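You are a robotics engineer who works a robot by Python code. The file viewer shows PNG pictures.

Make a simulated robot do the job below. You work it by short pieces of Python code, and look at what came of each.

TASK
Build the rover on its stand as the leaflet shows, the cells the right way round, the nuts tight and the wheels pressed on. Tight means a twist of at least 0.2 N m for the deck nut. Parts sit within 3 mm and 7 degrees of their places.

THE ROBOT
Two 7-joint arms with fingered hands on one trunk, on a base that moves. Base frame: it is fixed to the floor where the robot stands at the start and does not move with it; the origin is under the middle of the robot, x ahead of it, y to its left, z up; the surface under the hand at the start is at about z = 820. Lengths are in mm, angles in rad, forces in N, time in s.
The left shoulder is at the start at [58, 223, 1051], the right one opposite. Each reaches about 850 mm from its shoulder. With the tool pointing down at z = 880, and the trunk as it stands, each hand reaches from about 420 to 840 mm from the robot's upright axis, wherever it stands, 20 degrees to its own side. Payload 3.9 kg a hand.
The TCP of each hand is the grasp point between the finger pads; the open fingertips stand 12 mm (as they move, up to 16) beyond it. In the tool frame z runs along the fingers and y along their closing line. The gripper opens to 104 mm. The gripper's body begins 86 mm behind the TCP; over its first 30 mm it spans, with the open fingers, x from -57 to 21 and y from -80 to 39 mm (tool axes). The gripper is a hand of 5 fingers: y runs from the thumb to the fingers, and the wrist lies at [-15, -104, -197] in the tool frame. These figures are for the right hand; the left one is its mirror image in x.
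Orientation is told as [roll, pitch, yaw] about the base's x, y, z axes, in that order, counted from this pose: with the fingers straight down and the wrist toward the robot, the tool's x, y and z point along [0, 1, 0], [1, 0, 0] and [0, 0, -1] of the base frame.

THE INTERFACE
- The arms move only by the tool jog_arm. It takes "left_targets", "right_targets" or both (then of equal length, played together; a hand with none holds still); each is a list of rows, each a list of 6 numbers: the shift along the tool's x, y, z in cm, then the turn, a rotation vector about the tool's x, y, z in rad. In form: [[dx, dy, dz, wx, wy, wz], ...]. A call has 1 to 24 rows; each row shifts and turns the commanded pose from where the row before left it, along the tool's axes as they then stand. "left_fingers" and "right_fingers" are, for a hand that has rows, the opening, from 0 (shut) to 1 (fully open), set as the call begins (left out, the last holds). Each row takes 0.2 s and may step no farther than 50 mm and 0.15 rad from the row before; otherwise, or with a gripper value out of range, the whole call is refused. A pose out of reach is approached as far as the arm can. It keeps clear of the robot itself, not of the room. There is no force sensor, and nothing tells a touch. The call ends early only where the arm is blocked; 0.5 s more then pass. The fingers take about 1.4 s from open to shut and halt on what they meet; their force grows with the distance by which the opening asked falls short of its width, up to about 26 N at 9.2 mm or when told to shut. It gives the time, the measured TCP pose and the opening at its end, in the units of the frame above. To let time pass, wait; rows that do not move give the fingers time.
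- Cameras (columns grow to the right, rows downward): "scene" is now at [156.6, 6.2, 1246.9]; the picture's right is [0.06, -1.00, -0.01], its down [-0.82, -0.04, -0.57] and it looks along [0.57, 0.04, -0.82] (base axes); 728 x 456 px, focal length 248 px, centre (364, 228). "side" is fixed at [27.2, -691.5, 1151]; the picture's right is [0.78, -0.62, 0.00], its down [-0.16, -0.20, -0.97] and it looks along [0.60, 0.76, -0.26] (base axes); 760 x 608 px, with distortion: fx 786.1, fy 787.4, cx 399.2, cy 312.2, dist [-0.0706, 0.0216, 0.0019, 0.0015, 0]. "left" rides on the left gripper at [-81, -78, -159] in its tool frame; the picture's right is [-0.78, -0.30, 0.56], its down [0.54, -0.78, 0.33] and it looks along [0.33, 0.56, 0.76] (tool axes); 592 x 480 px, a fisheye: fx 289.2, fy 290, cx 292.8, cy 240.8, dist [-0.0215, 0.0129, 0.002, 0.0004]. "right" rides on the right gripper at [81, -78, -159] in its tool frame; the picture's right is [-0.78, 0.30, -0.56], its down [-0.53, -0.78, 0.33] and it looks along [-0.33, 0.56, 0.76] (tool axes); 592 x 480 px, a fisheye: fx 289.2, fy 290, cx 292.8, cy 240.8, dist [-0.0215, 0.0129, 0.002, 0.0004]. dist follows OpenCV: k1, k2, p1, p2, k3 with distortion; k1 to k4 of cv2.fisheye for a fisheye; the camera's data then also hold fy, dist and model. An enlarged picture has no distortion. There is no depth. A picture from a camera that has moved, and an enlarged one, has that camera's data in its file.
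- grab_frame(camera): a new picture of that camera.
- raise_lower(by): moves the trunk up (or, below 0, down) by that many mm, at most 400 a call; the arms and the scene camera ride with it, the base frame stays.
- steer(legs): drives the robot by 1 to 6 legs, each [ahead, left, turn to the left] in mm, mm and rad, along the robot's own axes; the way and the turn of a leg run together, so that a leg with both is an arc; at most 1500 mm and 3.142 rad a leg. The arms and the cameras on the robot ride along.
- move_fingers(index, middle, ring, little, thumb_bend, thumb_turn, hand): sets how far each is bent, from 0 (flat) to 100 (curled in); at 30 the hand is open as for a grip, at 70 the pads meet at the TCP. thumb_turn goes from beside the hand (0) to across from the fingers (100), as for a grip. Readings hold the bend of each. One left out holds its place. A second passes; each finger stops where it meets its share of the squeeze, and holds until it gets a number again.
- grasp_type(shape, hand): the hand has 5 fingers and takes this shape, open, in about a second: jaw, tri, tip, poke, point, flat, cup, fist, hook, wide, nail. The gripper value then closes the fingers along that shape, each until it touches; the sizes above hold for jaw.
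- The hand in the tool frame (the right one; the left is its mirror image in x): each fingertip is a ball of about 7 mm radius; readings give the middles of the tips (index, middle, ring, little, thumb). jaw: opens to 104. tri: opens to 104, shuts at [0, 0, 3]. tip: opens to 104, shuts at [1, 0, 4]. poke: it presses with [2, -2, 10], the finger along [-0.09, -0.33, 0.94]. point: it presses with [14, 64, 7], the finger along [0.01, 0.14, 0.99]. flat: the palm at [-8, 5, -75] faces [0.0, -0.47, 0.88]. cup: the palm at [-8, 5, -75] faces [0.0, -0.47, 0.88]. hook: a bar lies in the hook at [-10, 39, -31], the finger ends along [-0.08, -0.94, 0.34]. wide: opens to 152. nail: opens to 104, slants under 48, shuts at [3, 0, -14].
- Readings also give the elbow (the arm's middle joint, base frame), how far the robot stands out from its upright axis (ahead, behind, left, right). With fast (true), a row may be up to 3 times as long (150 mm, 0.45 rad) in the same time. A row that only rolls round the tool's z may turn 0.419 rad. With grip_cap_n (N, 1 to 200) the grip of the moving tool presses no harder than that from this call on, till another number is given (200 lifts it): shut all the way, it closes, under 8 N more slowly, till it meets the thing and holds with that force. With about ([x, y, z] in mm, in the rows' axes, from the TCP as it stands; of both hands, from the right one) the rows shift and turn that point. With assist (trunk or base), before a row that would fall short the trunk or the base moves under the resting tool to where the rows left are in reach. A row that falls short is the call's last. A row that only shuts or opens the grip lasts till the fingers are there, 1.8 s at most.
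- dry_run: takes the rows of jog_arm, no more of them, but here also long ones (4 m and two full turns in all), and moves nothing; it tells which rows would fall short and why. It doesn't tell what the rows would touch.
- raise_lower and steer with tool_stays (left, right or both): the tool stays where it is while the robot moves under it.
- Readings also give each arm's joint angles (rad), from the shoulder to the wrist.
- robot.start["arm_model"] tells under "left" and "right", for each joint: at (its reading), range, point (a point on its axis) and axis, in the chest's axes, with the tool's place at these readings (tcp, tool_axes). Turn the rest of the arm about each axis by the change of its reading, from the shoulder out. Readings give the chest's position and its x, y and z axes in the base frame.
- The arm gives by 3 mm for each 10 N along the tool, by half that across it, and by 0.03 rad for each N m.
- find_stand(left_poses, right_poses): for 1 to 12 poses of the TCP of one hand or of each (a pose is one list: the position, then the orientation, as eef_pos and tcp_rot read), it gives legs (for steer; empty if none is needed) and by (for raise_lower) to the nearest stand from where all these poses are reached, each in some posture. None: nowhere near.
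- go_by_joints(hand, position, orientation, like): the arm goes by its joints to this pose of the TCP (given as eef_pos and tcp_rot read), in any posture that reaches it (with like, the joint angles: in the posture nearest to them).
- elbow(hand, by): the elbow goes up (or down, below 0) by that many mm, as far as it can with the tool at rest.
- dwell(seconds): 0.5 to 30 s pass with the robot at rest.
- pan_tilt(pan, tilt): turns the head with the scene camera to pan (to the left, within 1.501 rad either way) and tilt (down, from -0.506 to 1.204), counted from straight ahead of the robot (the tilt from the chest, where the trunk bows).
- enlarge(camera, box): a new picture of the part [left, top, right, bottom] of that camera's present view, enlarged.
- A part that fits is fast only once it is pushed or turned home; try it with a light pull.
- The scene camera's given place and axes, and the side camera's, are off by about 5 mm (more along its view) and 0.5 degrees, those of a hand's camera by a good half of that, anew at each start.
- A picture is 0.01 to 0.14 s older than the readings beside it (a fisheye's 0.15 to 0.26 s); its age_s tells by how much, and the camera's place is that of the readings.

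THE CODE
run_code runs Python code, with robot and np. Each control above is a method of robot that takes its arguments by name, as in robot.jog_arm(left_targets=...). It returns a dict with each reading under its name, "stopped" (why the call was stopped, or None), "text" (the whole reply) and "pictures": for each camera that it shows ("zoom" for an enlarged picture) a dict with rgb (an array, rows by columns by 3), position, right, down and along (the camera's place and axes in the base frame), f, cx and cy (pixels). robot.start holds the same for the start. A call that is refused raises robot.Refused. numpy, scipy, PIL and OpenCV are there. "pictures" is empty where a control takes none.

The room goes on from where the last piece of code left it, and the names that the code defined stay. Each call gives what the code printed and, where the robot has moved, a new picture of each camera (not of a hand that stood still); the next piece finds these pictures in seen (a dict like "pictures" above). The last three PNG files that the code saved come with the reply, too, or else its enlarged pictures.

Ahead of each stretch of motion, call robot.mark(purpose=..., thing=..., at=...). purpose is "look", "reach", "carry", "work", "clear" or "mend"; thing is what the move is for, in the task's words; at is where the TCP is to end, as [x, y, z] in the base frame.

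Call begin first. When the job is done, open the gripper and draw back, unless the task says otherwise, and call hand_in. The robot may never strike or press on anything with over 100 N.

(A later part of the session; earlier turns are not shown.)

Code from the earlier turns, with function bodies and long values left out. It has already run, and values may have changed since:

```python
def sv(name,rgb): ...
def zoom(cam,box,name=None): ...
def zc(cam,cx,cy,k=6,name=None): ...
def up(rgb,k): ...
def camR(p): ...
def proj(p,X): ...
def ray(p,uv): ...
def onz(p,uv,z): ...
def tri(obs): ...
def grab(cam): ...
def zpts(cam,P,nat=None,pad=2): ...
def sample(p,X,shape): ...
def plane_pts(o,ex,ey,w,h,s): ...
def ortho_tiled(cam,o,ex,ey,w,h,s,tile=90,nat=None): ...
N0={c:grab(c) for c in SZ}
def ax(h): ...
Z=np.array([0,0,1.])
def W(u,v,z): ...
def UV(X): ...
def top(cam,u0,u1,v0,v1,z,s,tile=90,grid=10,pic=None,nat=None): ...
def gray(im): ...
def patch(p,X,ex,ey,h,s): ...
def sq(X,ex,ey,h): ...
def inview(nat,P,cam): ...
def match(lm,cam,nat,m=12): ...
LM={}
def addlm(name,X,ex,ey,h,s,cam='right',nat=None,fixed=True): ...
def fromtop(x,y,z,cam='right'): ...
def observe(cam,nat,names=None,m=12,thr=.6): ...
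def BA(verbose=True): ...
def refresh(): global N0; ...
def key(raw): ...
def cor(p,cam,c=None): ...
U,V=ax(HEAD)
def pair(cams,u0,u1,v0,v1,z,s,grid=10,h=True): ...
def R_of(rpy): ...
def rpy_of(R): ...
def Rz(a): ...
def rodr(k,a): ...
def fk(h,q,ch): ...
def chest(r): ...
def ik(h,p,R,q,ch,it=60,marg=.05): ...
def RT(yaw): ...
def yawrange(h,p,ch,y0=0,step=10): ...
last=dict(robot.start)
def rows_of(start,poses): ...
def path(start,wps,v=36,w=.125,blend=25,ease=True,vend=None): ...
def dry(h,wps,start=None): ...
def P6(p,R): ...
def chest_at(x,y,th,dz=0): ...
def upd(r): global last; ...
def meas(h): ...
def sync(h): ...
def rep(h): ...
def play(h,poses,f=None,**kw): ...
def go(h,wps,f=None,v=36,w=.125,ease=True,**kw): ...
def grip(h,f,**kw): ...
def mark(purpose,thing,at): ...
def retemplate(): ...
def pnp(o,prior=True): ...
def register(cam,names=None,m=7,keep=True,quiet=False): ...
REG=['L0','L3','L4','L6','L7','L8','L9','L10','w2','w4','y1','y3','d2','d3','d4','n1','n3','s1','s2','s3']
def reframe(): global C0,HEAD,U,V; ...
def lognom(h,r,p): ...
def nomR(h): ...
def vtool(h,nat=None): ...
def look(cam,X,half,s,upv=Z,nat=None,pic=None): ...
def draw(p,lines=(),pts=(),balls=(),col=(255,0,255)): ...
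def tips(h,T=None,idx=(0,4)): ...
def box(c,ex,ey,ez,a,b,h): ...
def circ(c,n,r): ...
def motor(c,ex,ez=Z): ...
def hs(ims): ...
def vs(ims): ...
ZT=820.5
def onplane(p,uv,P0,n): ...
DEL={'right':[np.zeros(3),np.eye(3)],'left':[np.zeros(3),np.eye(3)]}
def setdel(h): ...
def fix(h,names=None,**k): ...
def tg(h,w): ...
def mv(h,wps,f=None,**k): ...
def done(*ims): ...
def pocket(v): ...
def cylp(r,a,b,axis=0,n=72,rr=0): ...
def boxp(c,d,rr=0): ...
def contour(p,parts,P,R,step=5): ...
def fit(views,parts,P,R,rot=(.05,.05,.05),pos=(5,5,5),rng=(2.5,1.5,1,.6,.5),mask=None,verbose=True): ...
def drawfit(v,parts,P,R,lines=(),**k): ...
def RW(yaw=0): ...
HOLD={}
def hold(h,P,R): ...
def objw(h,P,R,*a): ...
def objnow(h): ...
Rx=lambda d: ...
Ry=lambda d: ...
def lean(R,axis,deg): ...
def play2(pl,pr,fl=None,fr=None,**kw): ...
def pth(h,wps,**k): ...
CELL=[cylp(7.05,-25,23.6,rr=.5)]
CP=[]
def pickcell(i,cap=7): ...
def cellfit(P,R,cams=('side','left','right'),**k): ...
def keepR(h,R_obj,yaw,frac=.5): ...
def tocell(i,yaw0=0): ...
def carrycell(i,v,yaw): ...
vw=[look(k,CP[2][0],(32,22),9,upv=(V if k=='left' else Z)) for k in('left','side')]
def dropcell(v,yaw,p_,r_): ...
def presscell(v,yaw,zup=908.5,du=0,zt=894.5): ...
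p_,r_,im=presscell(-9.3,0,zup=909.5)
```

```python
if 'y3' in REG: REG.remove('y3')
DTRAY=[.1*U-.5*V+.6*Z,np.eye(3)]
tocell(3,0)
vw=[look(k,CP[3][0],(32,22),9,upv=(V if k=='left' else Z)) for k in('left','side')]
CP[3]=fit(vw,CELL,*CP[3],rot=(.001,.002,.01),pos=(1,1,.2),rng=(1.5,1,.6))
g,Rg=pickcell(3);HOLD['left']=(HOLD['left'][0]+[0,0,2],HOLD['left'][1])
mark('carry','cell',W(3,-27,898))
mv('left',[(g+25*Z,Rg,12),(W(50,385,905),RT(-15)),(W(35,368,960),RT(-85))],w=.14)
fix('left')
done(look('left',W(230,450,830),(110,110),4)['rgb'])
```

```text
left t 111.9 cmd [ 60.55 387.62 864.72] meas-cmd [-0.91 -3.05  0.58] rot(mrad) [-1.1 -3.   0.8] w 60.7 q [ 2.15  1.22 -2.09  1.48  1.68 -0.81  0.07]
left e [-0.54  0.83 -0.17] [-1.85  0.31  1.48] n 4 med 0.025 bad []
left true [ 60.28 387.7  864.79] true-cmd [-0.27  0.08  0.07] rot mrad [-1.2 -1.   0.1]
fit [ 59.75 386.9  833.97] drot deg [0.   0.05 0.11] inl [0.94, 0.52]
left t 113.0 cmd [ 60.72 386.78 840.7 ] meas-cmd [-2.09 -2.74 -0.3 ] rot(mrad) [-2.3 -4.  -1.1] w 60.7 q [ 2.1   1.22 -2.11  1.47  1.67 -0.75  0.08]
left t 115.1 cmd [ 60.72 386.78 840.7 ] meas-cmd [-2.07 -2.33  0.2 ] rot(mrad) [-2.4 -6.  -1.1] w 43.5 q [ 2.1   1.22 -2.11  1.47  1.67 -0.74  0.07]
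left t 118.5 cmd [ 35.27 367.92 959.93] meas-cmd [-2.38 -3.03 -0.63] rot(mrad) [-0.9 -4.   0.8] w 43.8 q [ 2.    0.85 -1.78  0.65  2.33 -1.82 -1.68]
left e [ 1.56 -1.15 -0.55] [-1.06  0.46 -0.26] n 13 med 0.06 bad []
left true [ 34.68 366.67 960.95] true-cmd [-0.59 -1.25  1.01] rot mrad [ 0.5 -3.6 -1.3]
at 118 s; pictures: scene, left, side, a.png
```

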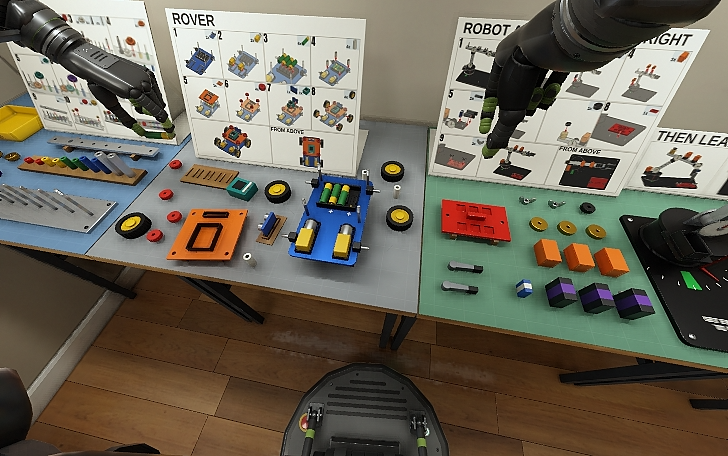

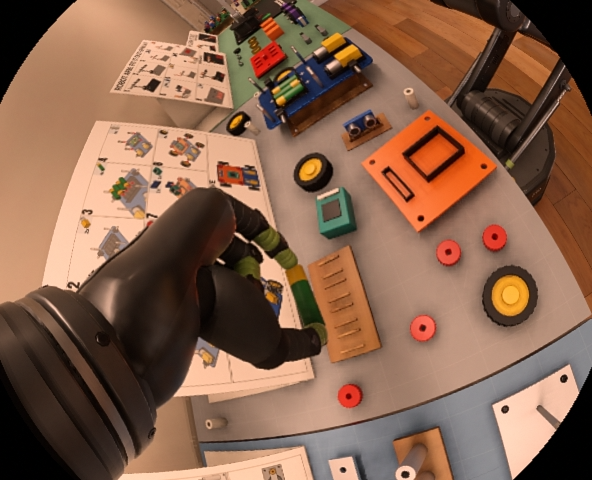

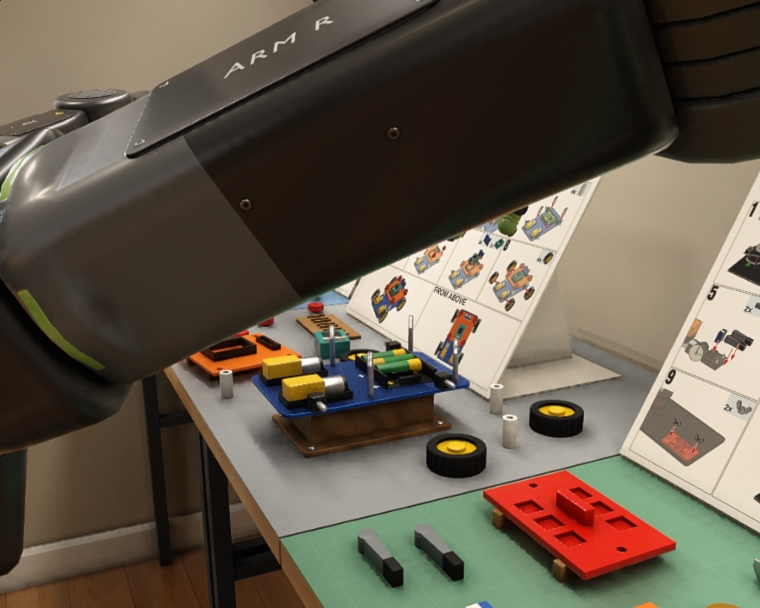

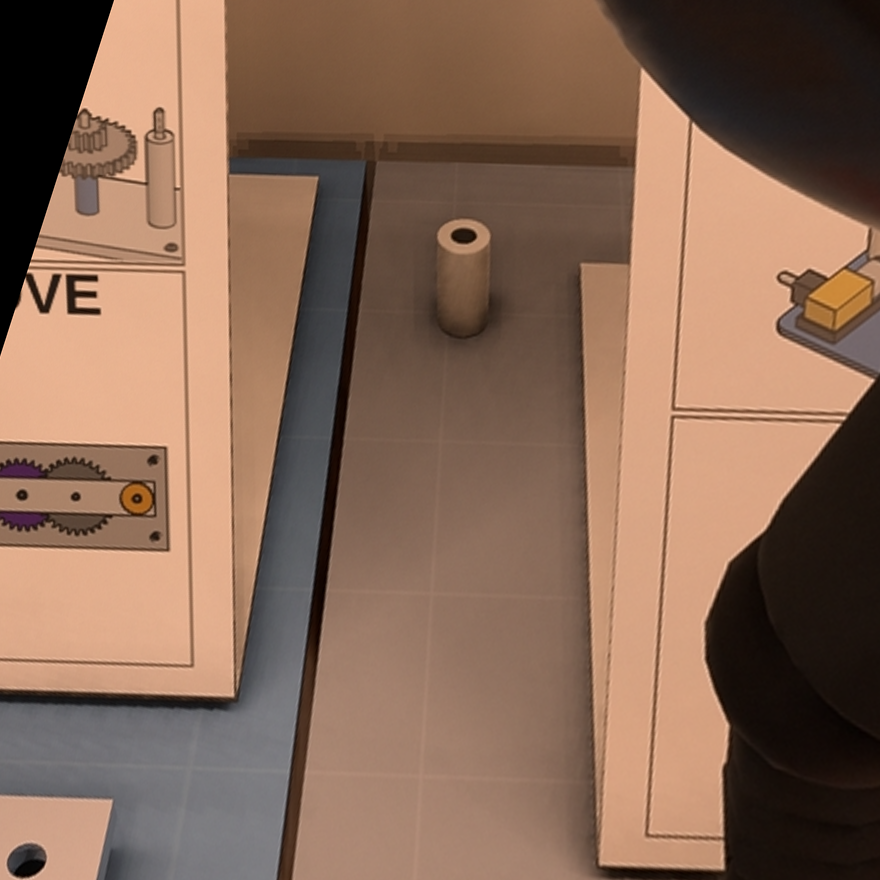

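```python
gv=look('left',W(230,450,830),(110,110),4);GAPCAM=N0['left']
print('cam',UV(gv['position']))
S4=onz(gv,(463,235),850.7);print('spacer top',UV(S4),'base front',UV(onz(gv,(463,337),ZT)))
print('rover foot L',UV(onz(gv,[(581,265),(597,866)],824)),'gear foot R',UV(onz(gv,[(318,178),(237,697)],824)))
print('wall/table',UV(onz(gv,[(372,161),(630,166)],ZT)))
g2=look('left',W(230,450,980),(130,150),3)
sc=cor(zoom('scene',[90,0,250,180]),'scene');register('scene',REG);sc=cor(zoom('scene',[90,0,250,180]),'scene')
done(g2['rgb'],up(sc['rgb'],2))
```

```text
cam [ -53.72  437.87 1120.27]
spacer top [285.92 446.29 850.7 ] base front [279.18 445.77 820.5 ]
rover foot L [[307.35 413.05 824.  ]
 [116.32 413.23 824.  ]] gear foot R [[345.23 491.93 824.  ]
 [154.58 491.67 824.  ]]
wall/table [[359.4  476.66 820.5 ]
 [360.21 396.77 820.5 ]]
scene e [-0.32 -0.28 -0.42] [ 0.38 -0.17 -0.14] n 17 med 0.05 bad []
at 118 s; pictures: a.png, b.png
```

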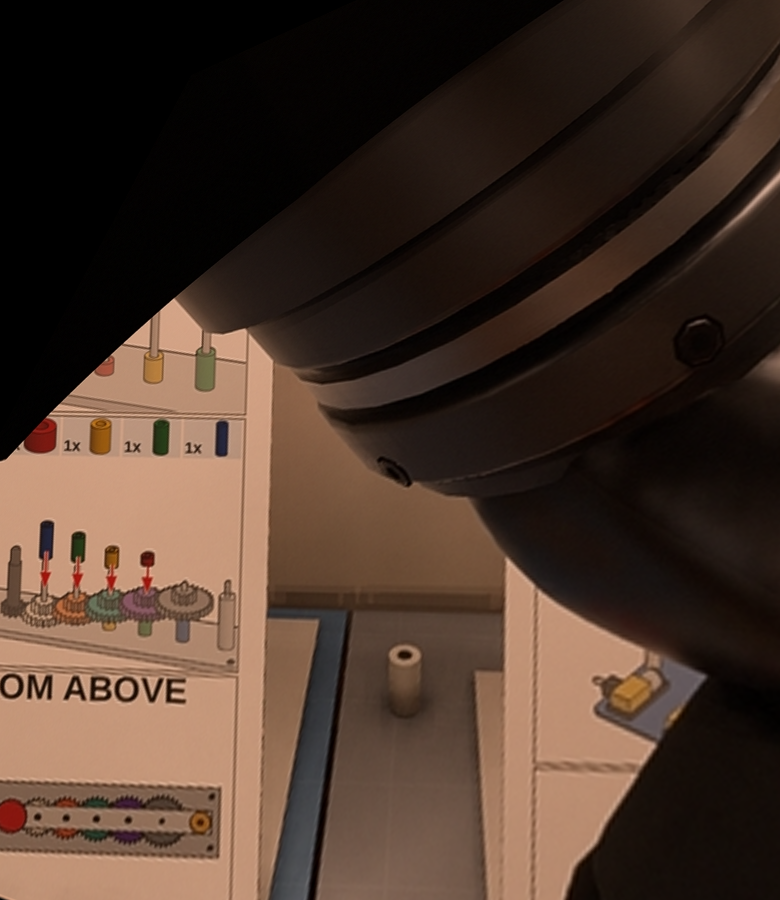

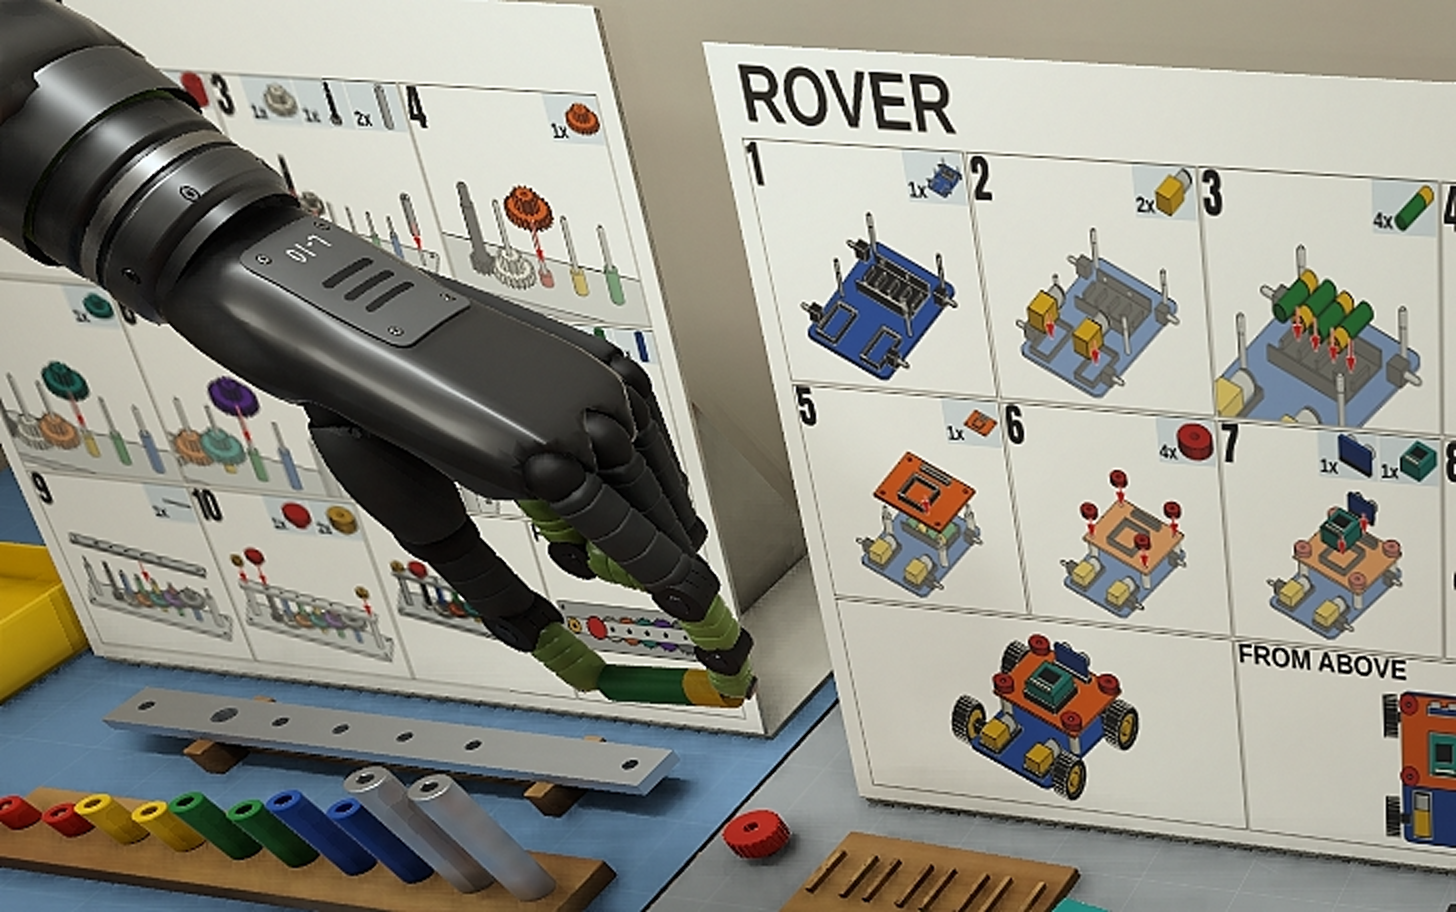

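```python
v=-27.1;DEL['left']=[.3*U-2.6*V+1.8*Z,np.eye(3)]
mv('left',[(W(10,150,960),RT(-130)),(W(3,v+20,952),RT(-174)),objw('left',W(2.75,v,928),RW(-179.99),20),objw('left',W(2.75,v,897),RW(-179.99),14)],w=.14)
fix('left');P,R=objnow('left');print('expected',UV(P))
p_,r_,im=cellfit(P,R,cams=('side','left'),rng=(4,2.5,1.5,1,.6,.5));done(im)
```

```text
left t 122.9 cmd [  1.75 -24.5  904.  ] meas-cmd [-1.25 -3.03 -1.7 ] rot(mrad) [-1.  -0.4  3. ] w 42.9 q [ 1.9   0.15 -1.73  1.1   2.27 -1.96 -2.24]
left e [ 0.04 -1.93  0.39] [-1.06  2.59  0.75] n 5 med 0.04 bad []
left true [  2.78 -28.26 903.56] true-cmd [ 1.03 -3.76 -0.44] rot mrad [-1.8 -1.1  2.2]
expected [  3.49 -28.28 894.76]
fit [  3.23 -29.21 893.7 ] drot deg [0.   0.41 0.87] inl [0.72, 0.74]
yaw -178.99 pitch -0.47
at 123 s; pictures: scene, left, side, a.png
```

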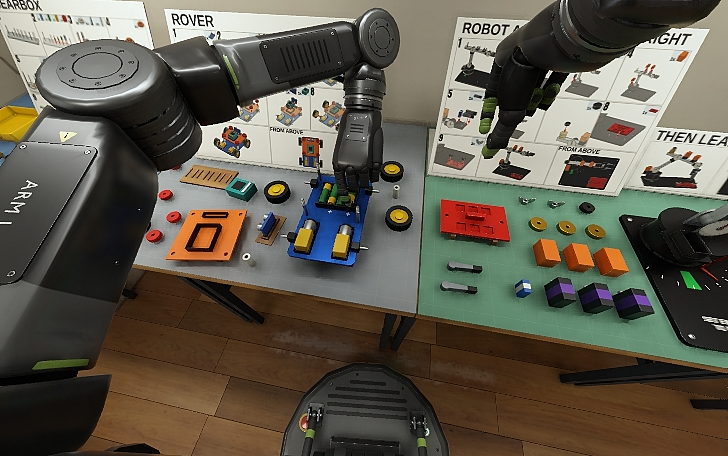

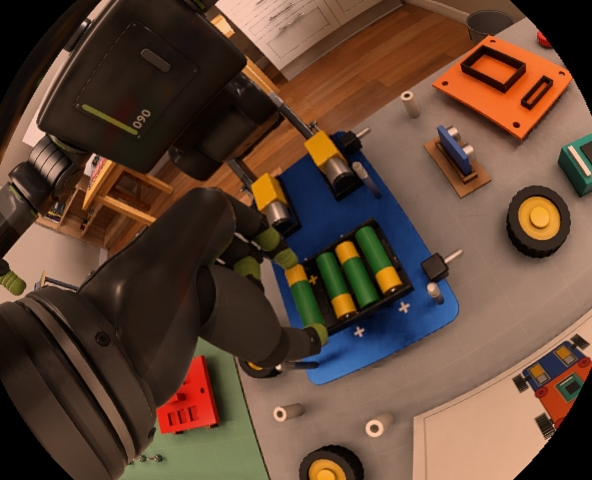

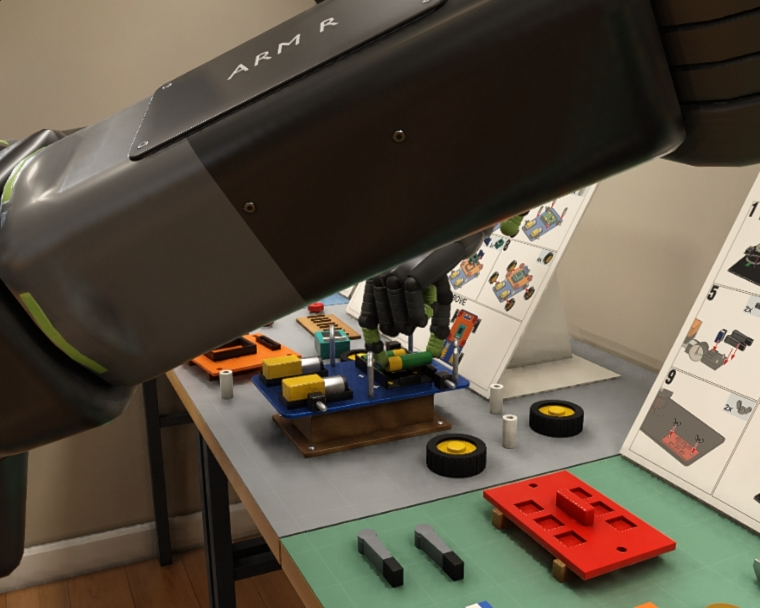

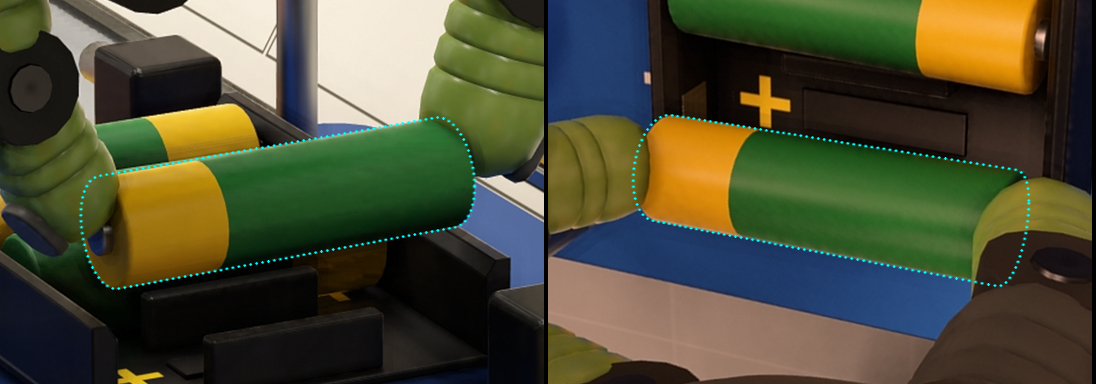

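```python
HV=[]
def handviews(h,cams,c=(0,-30,-100),half=150,s=3.5):
    P,R=vtool(h);out=[]
    for k in cams:
        if k!='side': register(k,[n for n in REG if n in LM],keep=False,quiet=True)
        v=look(k,P+R@np.array(c,float),half,s)
        # express the view in the tool frame
        t=dict(v);t['position']=R.T@(v['position']-P)
        for a in('right','down','along'): t[a]=R.T@v[a]
        t['h']=h;t['w']=last[h+'_width'];HV.append(t);out.append(t)
    return out
o=handviews('left',['scene','right'])
pp,rr,im=dropcell(-27.1,-180,p_,r_)
done(im,hs([v['rgb'] for v in o]))
```

```text
in tool [ 0.93 -0.44  9.86]
left t 124.1 cmd [  0.94 -22.38 897.74] meas-cmd [-0.26 -2.15 -0.44] rot(mrad) [-1.9 -1.8 -1.4] w 42.8 q [ 1.89  0.15 -1.73  1.1   2.26 -1.97 -2.26]
left t 125.6 cmd [  0.94 -22.38 897.74] meas-cmd [-0.34 -2.27 -0.34] rot(mrad) [-1.9 -1.8 -1.4] w 61.0 q [ 1.89  0.15 -1.73  1.1   2.26 -1.97 -2.26]
left e [0.94 0.75 0.83] [-0.51  1.74 -0.94] n 5 med 0.03 bad []
left true [  2.5  -24.9  898.27] true-cmd [ 1.56 -2.52  0.53] rot mrad [-1.5 -3.3 -1.6]
fit [  2.69 -26.23 886.05] drot deg [0.   1.76 0.88] inl [0.7, 0.92]
yaw -179.12 pitch -1.76
at 126 s; pictures: scene, left, side, a.png
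```

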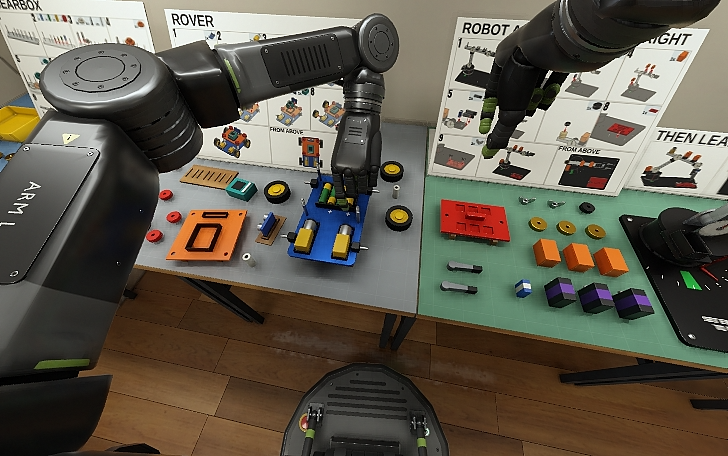

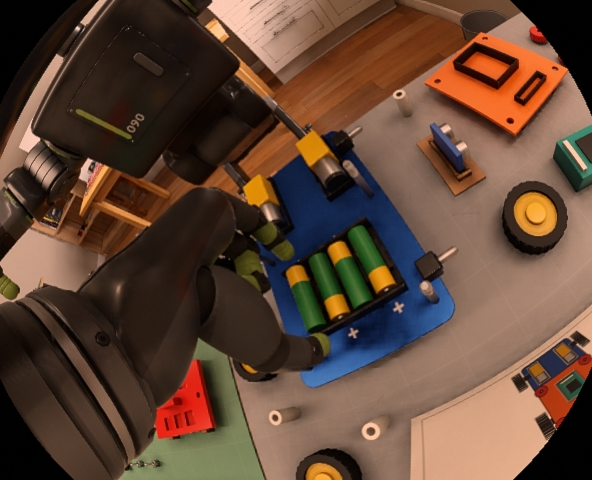

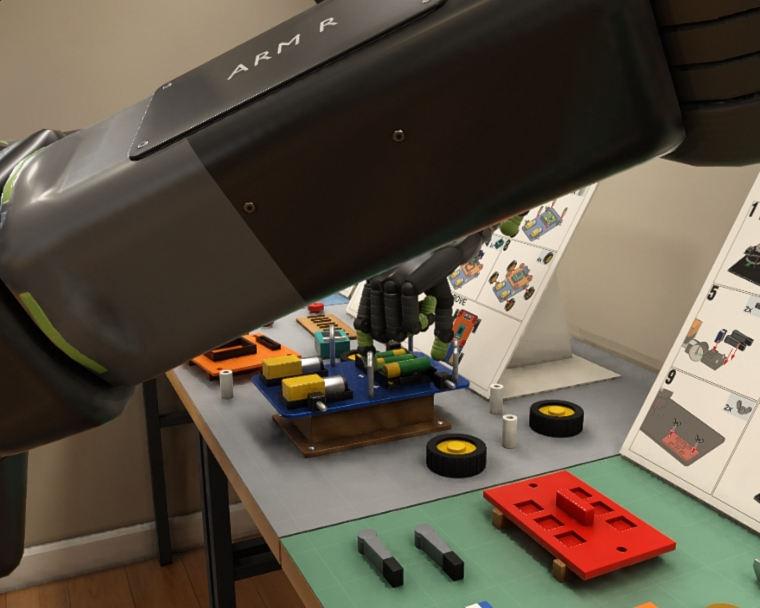

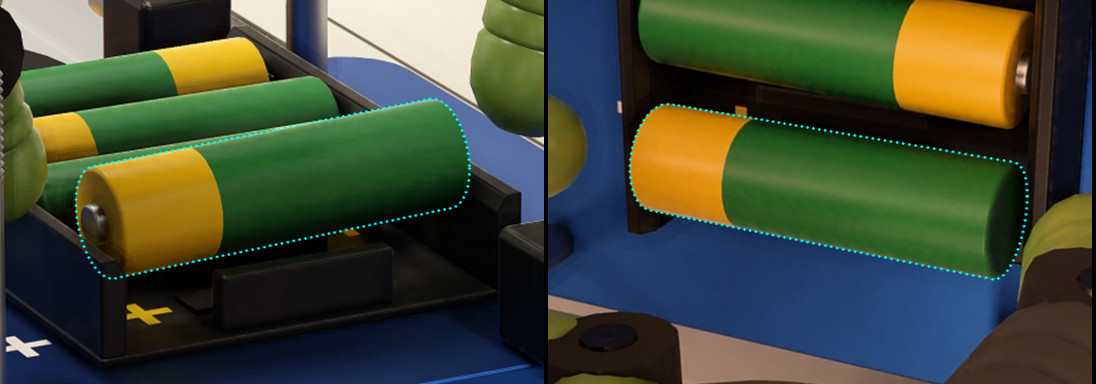

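```python
p_,r_,im=presscell(-26.7,-180,zup=909)
done(im,hs([v['rgb'] for v in HV]))
```

```text
left t 126.8 cmd [  1.19 -24.18 908.47] meas-cmd [-1.55 -3.13 -0.47] rot(mrad) [-2.5  0.7 -1. ] w 61.0 q [ 1.91  0.15 -1.73  1.1   2.28 -1.97 -2.24]
left t 128.3 cmd [  1.19 -24.18 908.47] meas-cmd [-1.47 -3.01 -1.17] rot(mrad) [-2.5  0.7 -1. ] w 15.3 q [ 1.91  0.15 -1.73  1.09  2.28 -1.97 -2.24]
left t 129.9 cmd [  1.19 -24.18 893.97] meas-cmd [-2.1  -2.95  3.53] rot(mrad) [-0.5 -2.2 -4. ] w 14.4 q [ 1.89  0.15 -1.73  1.09  2.26 -1.96 -2.25]
left e [-0.9  -0.84  1.  ] [-0.68  1.69 -0.83] n 5 med 0.02 bad []
left true [  1.38 -27.34 898.92] true-cmd [ 0.19 -3.17  4.94] rot mrad [ 0.6 -1.5 -3.1]
fit [  3.51 -26.32 879.53] drot deg [-0.   -1.09  3.86] inl [0.46, 0.24]
yaw -176.14 pitch 1.09
at 130 s; pictures: scene, left, side, a.png
```

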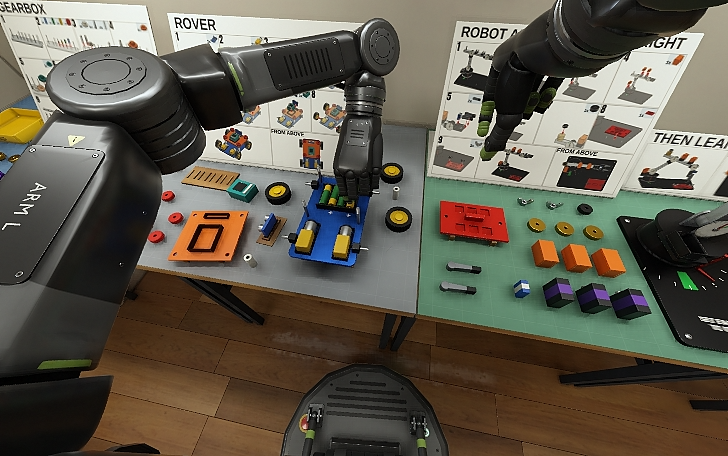

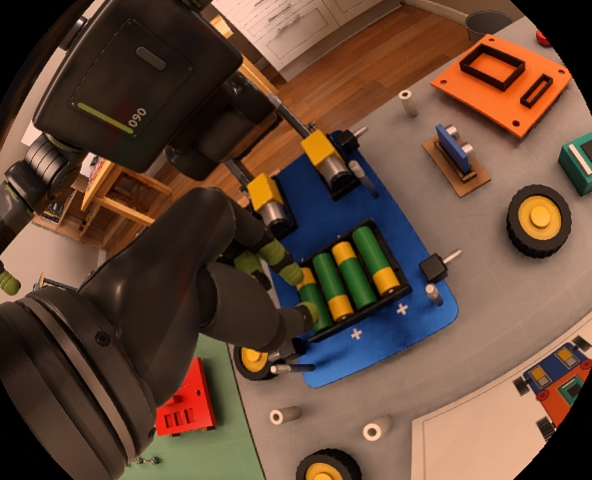

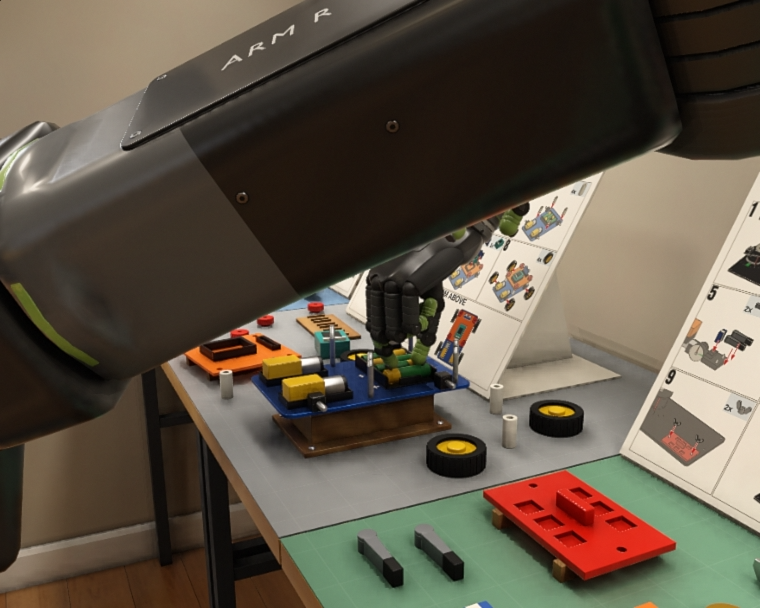

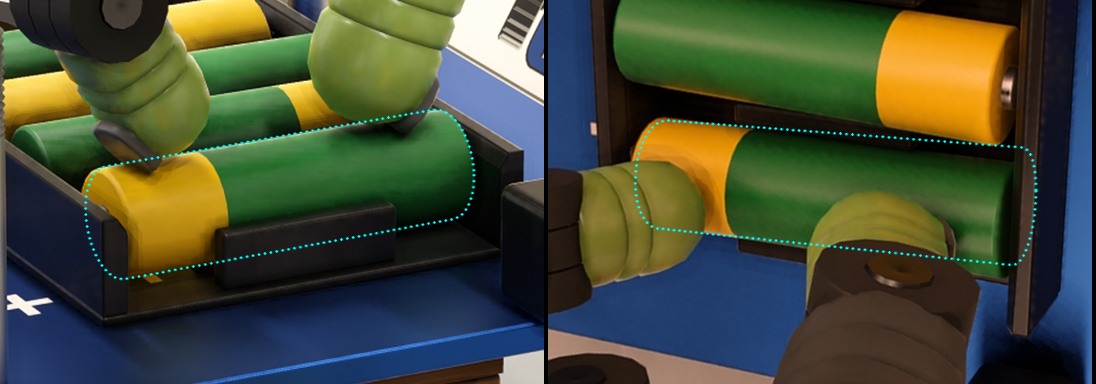

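```python
S3=LM['s3']['X'].copy();print(UV(S3));mark('reach','spacer',S3-3.5*Z)
DEL['left']=[.3*U-2.6*V+1.2*Z,np.eye(3)]
mv('left',[(W(2,-27,925),RT(-180),20),(W(-15,0,958),RT(-168)),(W(-125,120,935),RT(-100)),(S3+55*Z,RT(-90)),(S3+25*Z,RT(-90),20)],f=.28,w=.14)
fix('left');print(last['left_fingertips'])
o=handviews('left',['scene'])
register('right',['L7','L9','L6','w2','w4','s1','s2'],keep=False)
for v,yw in((26.3,0),(8.5,180),(-9.3,0),(-27.1,180)): p_,r_,im=cellfit(W(2.75,v,879.8),RW(yw),cams=('side','right','scene'),rng=(1.5,1,.6))
B=[(t,7) for t in tips('left')];c=S3+8*Z
done(hs([draw(look(k,c,(35,35),8),balls=B) for k in('side','left','scene')]),hs([o[0]['rgb'],look('right',W(3,0,882),50,8)['rgb']]))
```

```text
[-144.    138.71  850.7 ]
left t 134.3 cmd [-144.3   141.31  874.5 ] meas-cmd [-1.68 -3.59 -1.6 ] rot(mrad) [ 2. -2.  1.] w 30.0 q [ 2.04  1.32 -1.87  2.15  2.16 -1.14 -1.  ]
left e [ 0.76 -1.91 -1.62] [-1.36 -0.59  1.93] n 3 med 0.04 bad []
left true [-144.94  137.83  873.56] true-cmd [-0.64 -3.48 -0.94] rot mrad [ 0.2 -1.2  2.6]
[[-0.3, 22.2, 4.6], [8.1, -4.1, -46.5], [25.0, -7.0, -55.1], [36.6, -8.3, -61.5], [0.4, -23.0, 2.5]]
right e [ 2.22 -0.58  0.17] [1.24 0.47 0.03] n 7 med 0.05 bad []
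fit [  2.95  26.63 880.04] drot deg [ 0.   -0.31 -0.14] inl [0.48, 0.64, 0.66]
yaw -0.14 pitch 0.31
fit [  2.93   8.59 879.85] drot deg [-0.   -0.25 -0.02] inl [0.46, 0.87, 0.69]
yaw 179.98 pitch 0.25
fit [  2.93  -8.88 879.94] drot deg [-0.   -0.41 -1.34] inl [0.45, 0.74, 0.74]
yaw -1.34 pitch 0.41
fit [  2.89 -27.04 879.89] drot deg [ 0.   -0.16  1.44] inl [0.54, 0.8, 0.83]
yaw -178.56 pitch 0.16
at 134 s; pictures: scene, left, side, a.png, b.png
```

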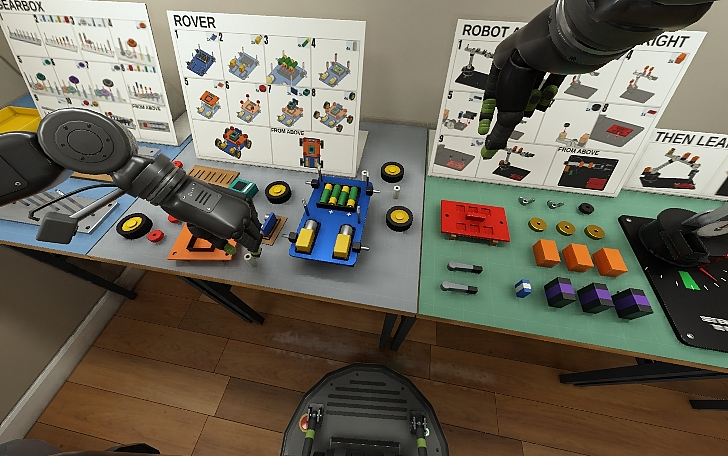

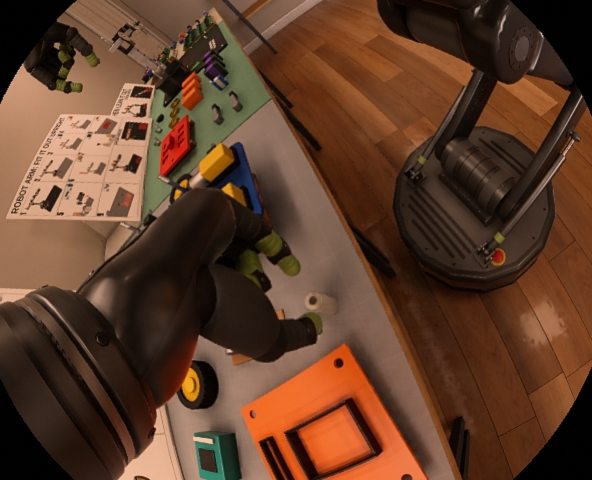

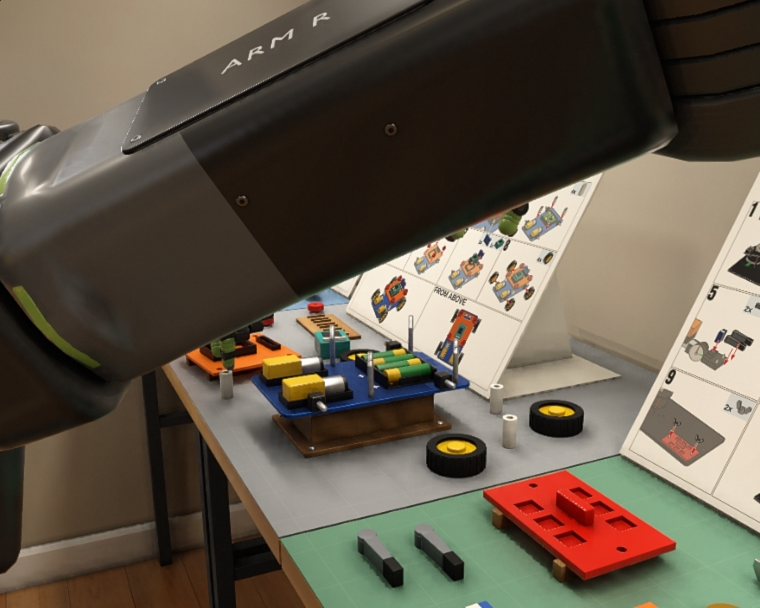

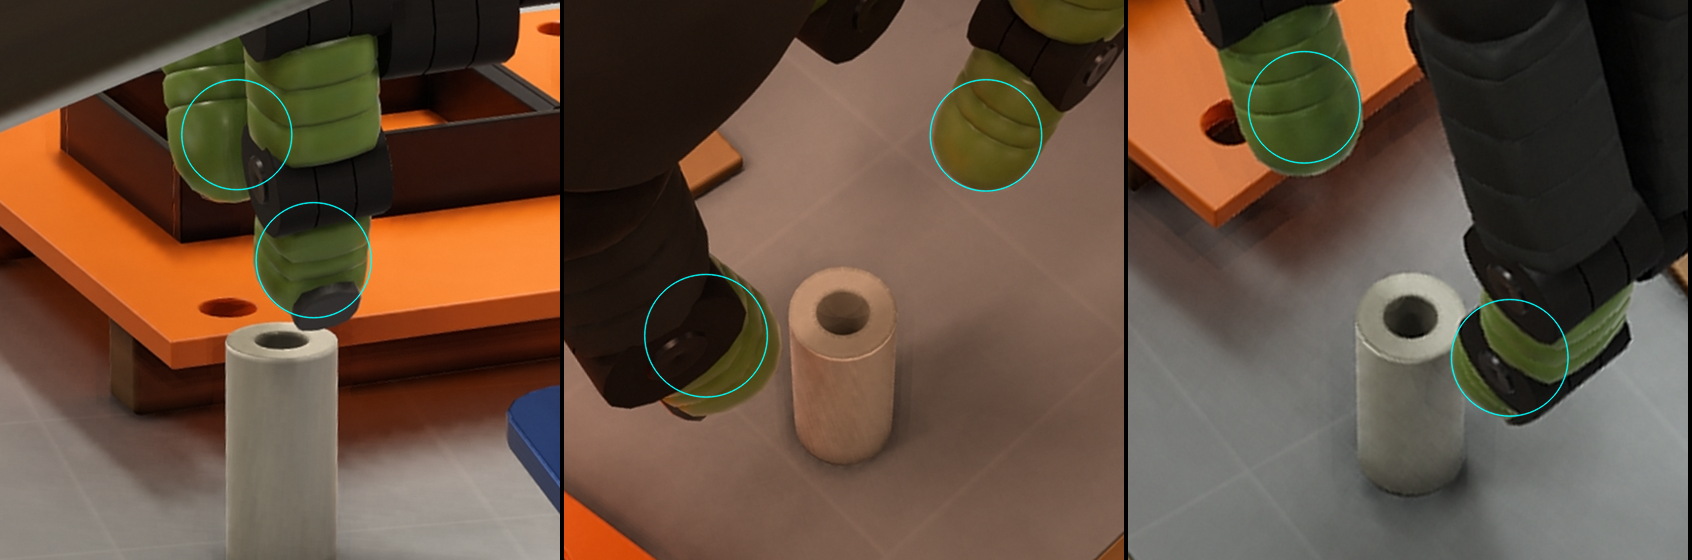

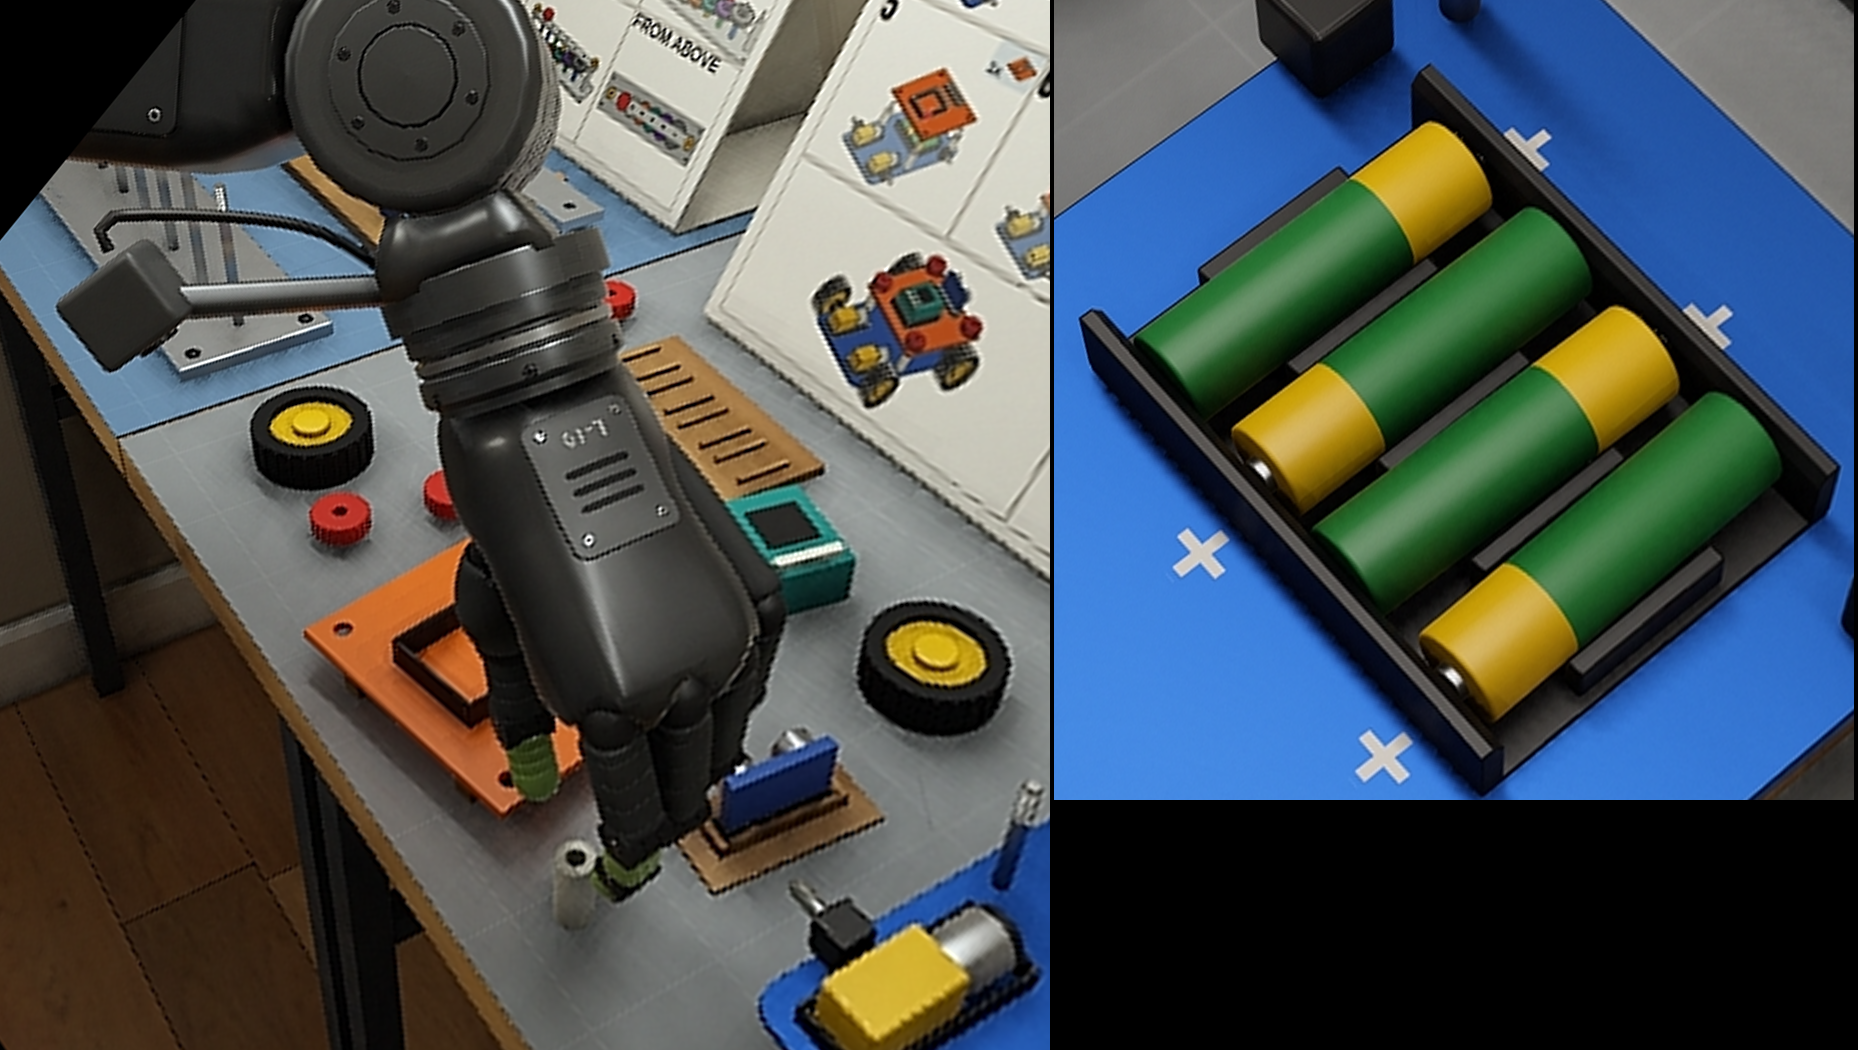

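```python
POST=[np.vstack([cylp(3.0,0,43.8,axis=2),cylp(1.9,45.7,45.8,axis=2)])]
PO={}
for k,(u,v) in dict(FL=(47,50),FR=(47,-50),RL=(-47,50),RR=(-47,-50)).items():
    vw=[look(c,W(u,v,897),(12,28),10) for c in('side','right','scene')]
    PO[k]=fit(vw,POST,W(u,v,871),RW(),rot=(.001,.001,.001),pos=(1,1,.5),rng=(1,.6,.5))[0]
im0=hs([drawfit(v,POST,PO[k],RW()) for v in vw])
SPC=[cylp(7,-30,0,axis=2,rr=.4),(cylp(3.4,-.01,0,axis=2),)]
def pickspacer(h,S,Rg,cap=6,dz=-3.5):
    g=S+dz*Z+.3*Rg[:,1]
    mv(h,[(g+12*Z,Rg,14),(g,Rg,8)]);grip(h,0,grip_cap_n=cap);HOLD[h]=(Rg.T@(S-g),Rg.T@RW());return g
def spfit(P,R,cams,**k):
    vw=[look(c,P-17*R[:,2],(20,28),10) for c in cams]
    p_,r_=fit(vw,SPC,P,R,rot=(.08,.08,.001),**k);print('bottom',UV(p_-30*r_[:,2]),'tilt u,v deg',np.degrees([r_[:,2]@U,r_[:,2]@V]))
    return p_,r_,hs([drawfit(v,SPC,p_,r_) for v in vw])
def over(k,z): return np.array([PO[k][0],PO[k][1],z])
g=pickspacer('left',S3,RT(-90));REG.remove('s3')
mark('carry','spacer',over('RL',903))
mv('left',[(g+22*Z,RT(-90),12),(g+85*Z+15*U-10*V,RT(-90)),objw('left',over('RL',968)-15*U+15*V,RW()),objw('left',over('RL',952),RW(),12)])
fix('left');P,R=objnow('left');print('expected',UV(P))
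p_,r_,im=spfit(P,R,('left','side','scene'));done(im,im0)
```

```text
fit [ 47.07  50.01 871.3 ] drot deg [-0.    0.01  0.  ] inl [0.66, 0.93, 0.75]
fit [ 46.97 -50.38 871.41] drot deg [-0. -0.  0.] inl [0.69, 0.9, 0.72]
fit [-47.3   50.11 871.31] drot deg [ 0.01  0.01 -0.  ] inl [0.74, 0.63, 0.97]
fit [-47.42 -50.33 871.4 ] drot deg [ 0.  0. -0.] inl [0.5, 0.56, 0.89]
left t 135.6 cmd [-143.36  141.89  848.14] meas-cmd [-0.13 -1.99 -0.74] rot(mrad) [ 2.2 -3.2  3.6] w 30.0 q [ 2.04  1.31 -1.96  2.14  2.14 -1.08 -1.05]
left t 137.0 cmd [-143.36  141.89  848.14] meas-cmd [ 0.03 -2.27 -0.94] rot(mrad) [ 2.2 -3.2  3.6] w 8.2 q [ 2.04  1.31 -1.96  2.14  2.14 -1.08 -1.05]
left t 139.7 cmd [-46.66  53.29 949.44] meas-cmd [-0.96 -0.35  0.26] rot(mrad) [ 2.2 -1.2  3.6] w 7.4 q [ 2.15  0.88 -1.82  1.83  2.32 -1.13 -0.87]
left e [ 1.17  1.97 -2.3 ] [-1.73 -1.18 -0.25] n 5 med 0.05 bad []
left true [-46.34  52.12 950.59] true-cmd [ 0.32 -1.16  1.15] rot mrad [2.1 0.1 4.1]
expected [-46.34  52.42 954.09]
fit [-47.73  53.91 953.43] drot deg [-0.17  0.75 -0.  ] inl [0.7, 0.11, 0.69]
bottom [-48.16  53.87 923.43] tilt u,v deg [0.82 0.06]
at 140 s; pictures: scene, left, side, a.png, b.png
```

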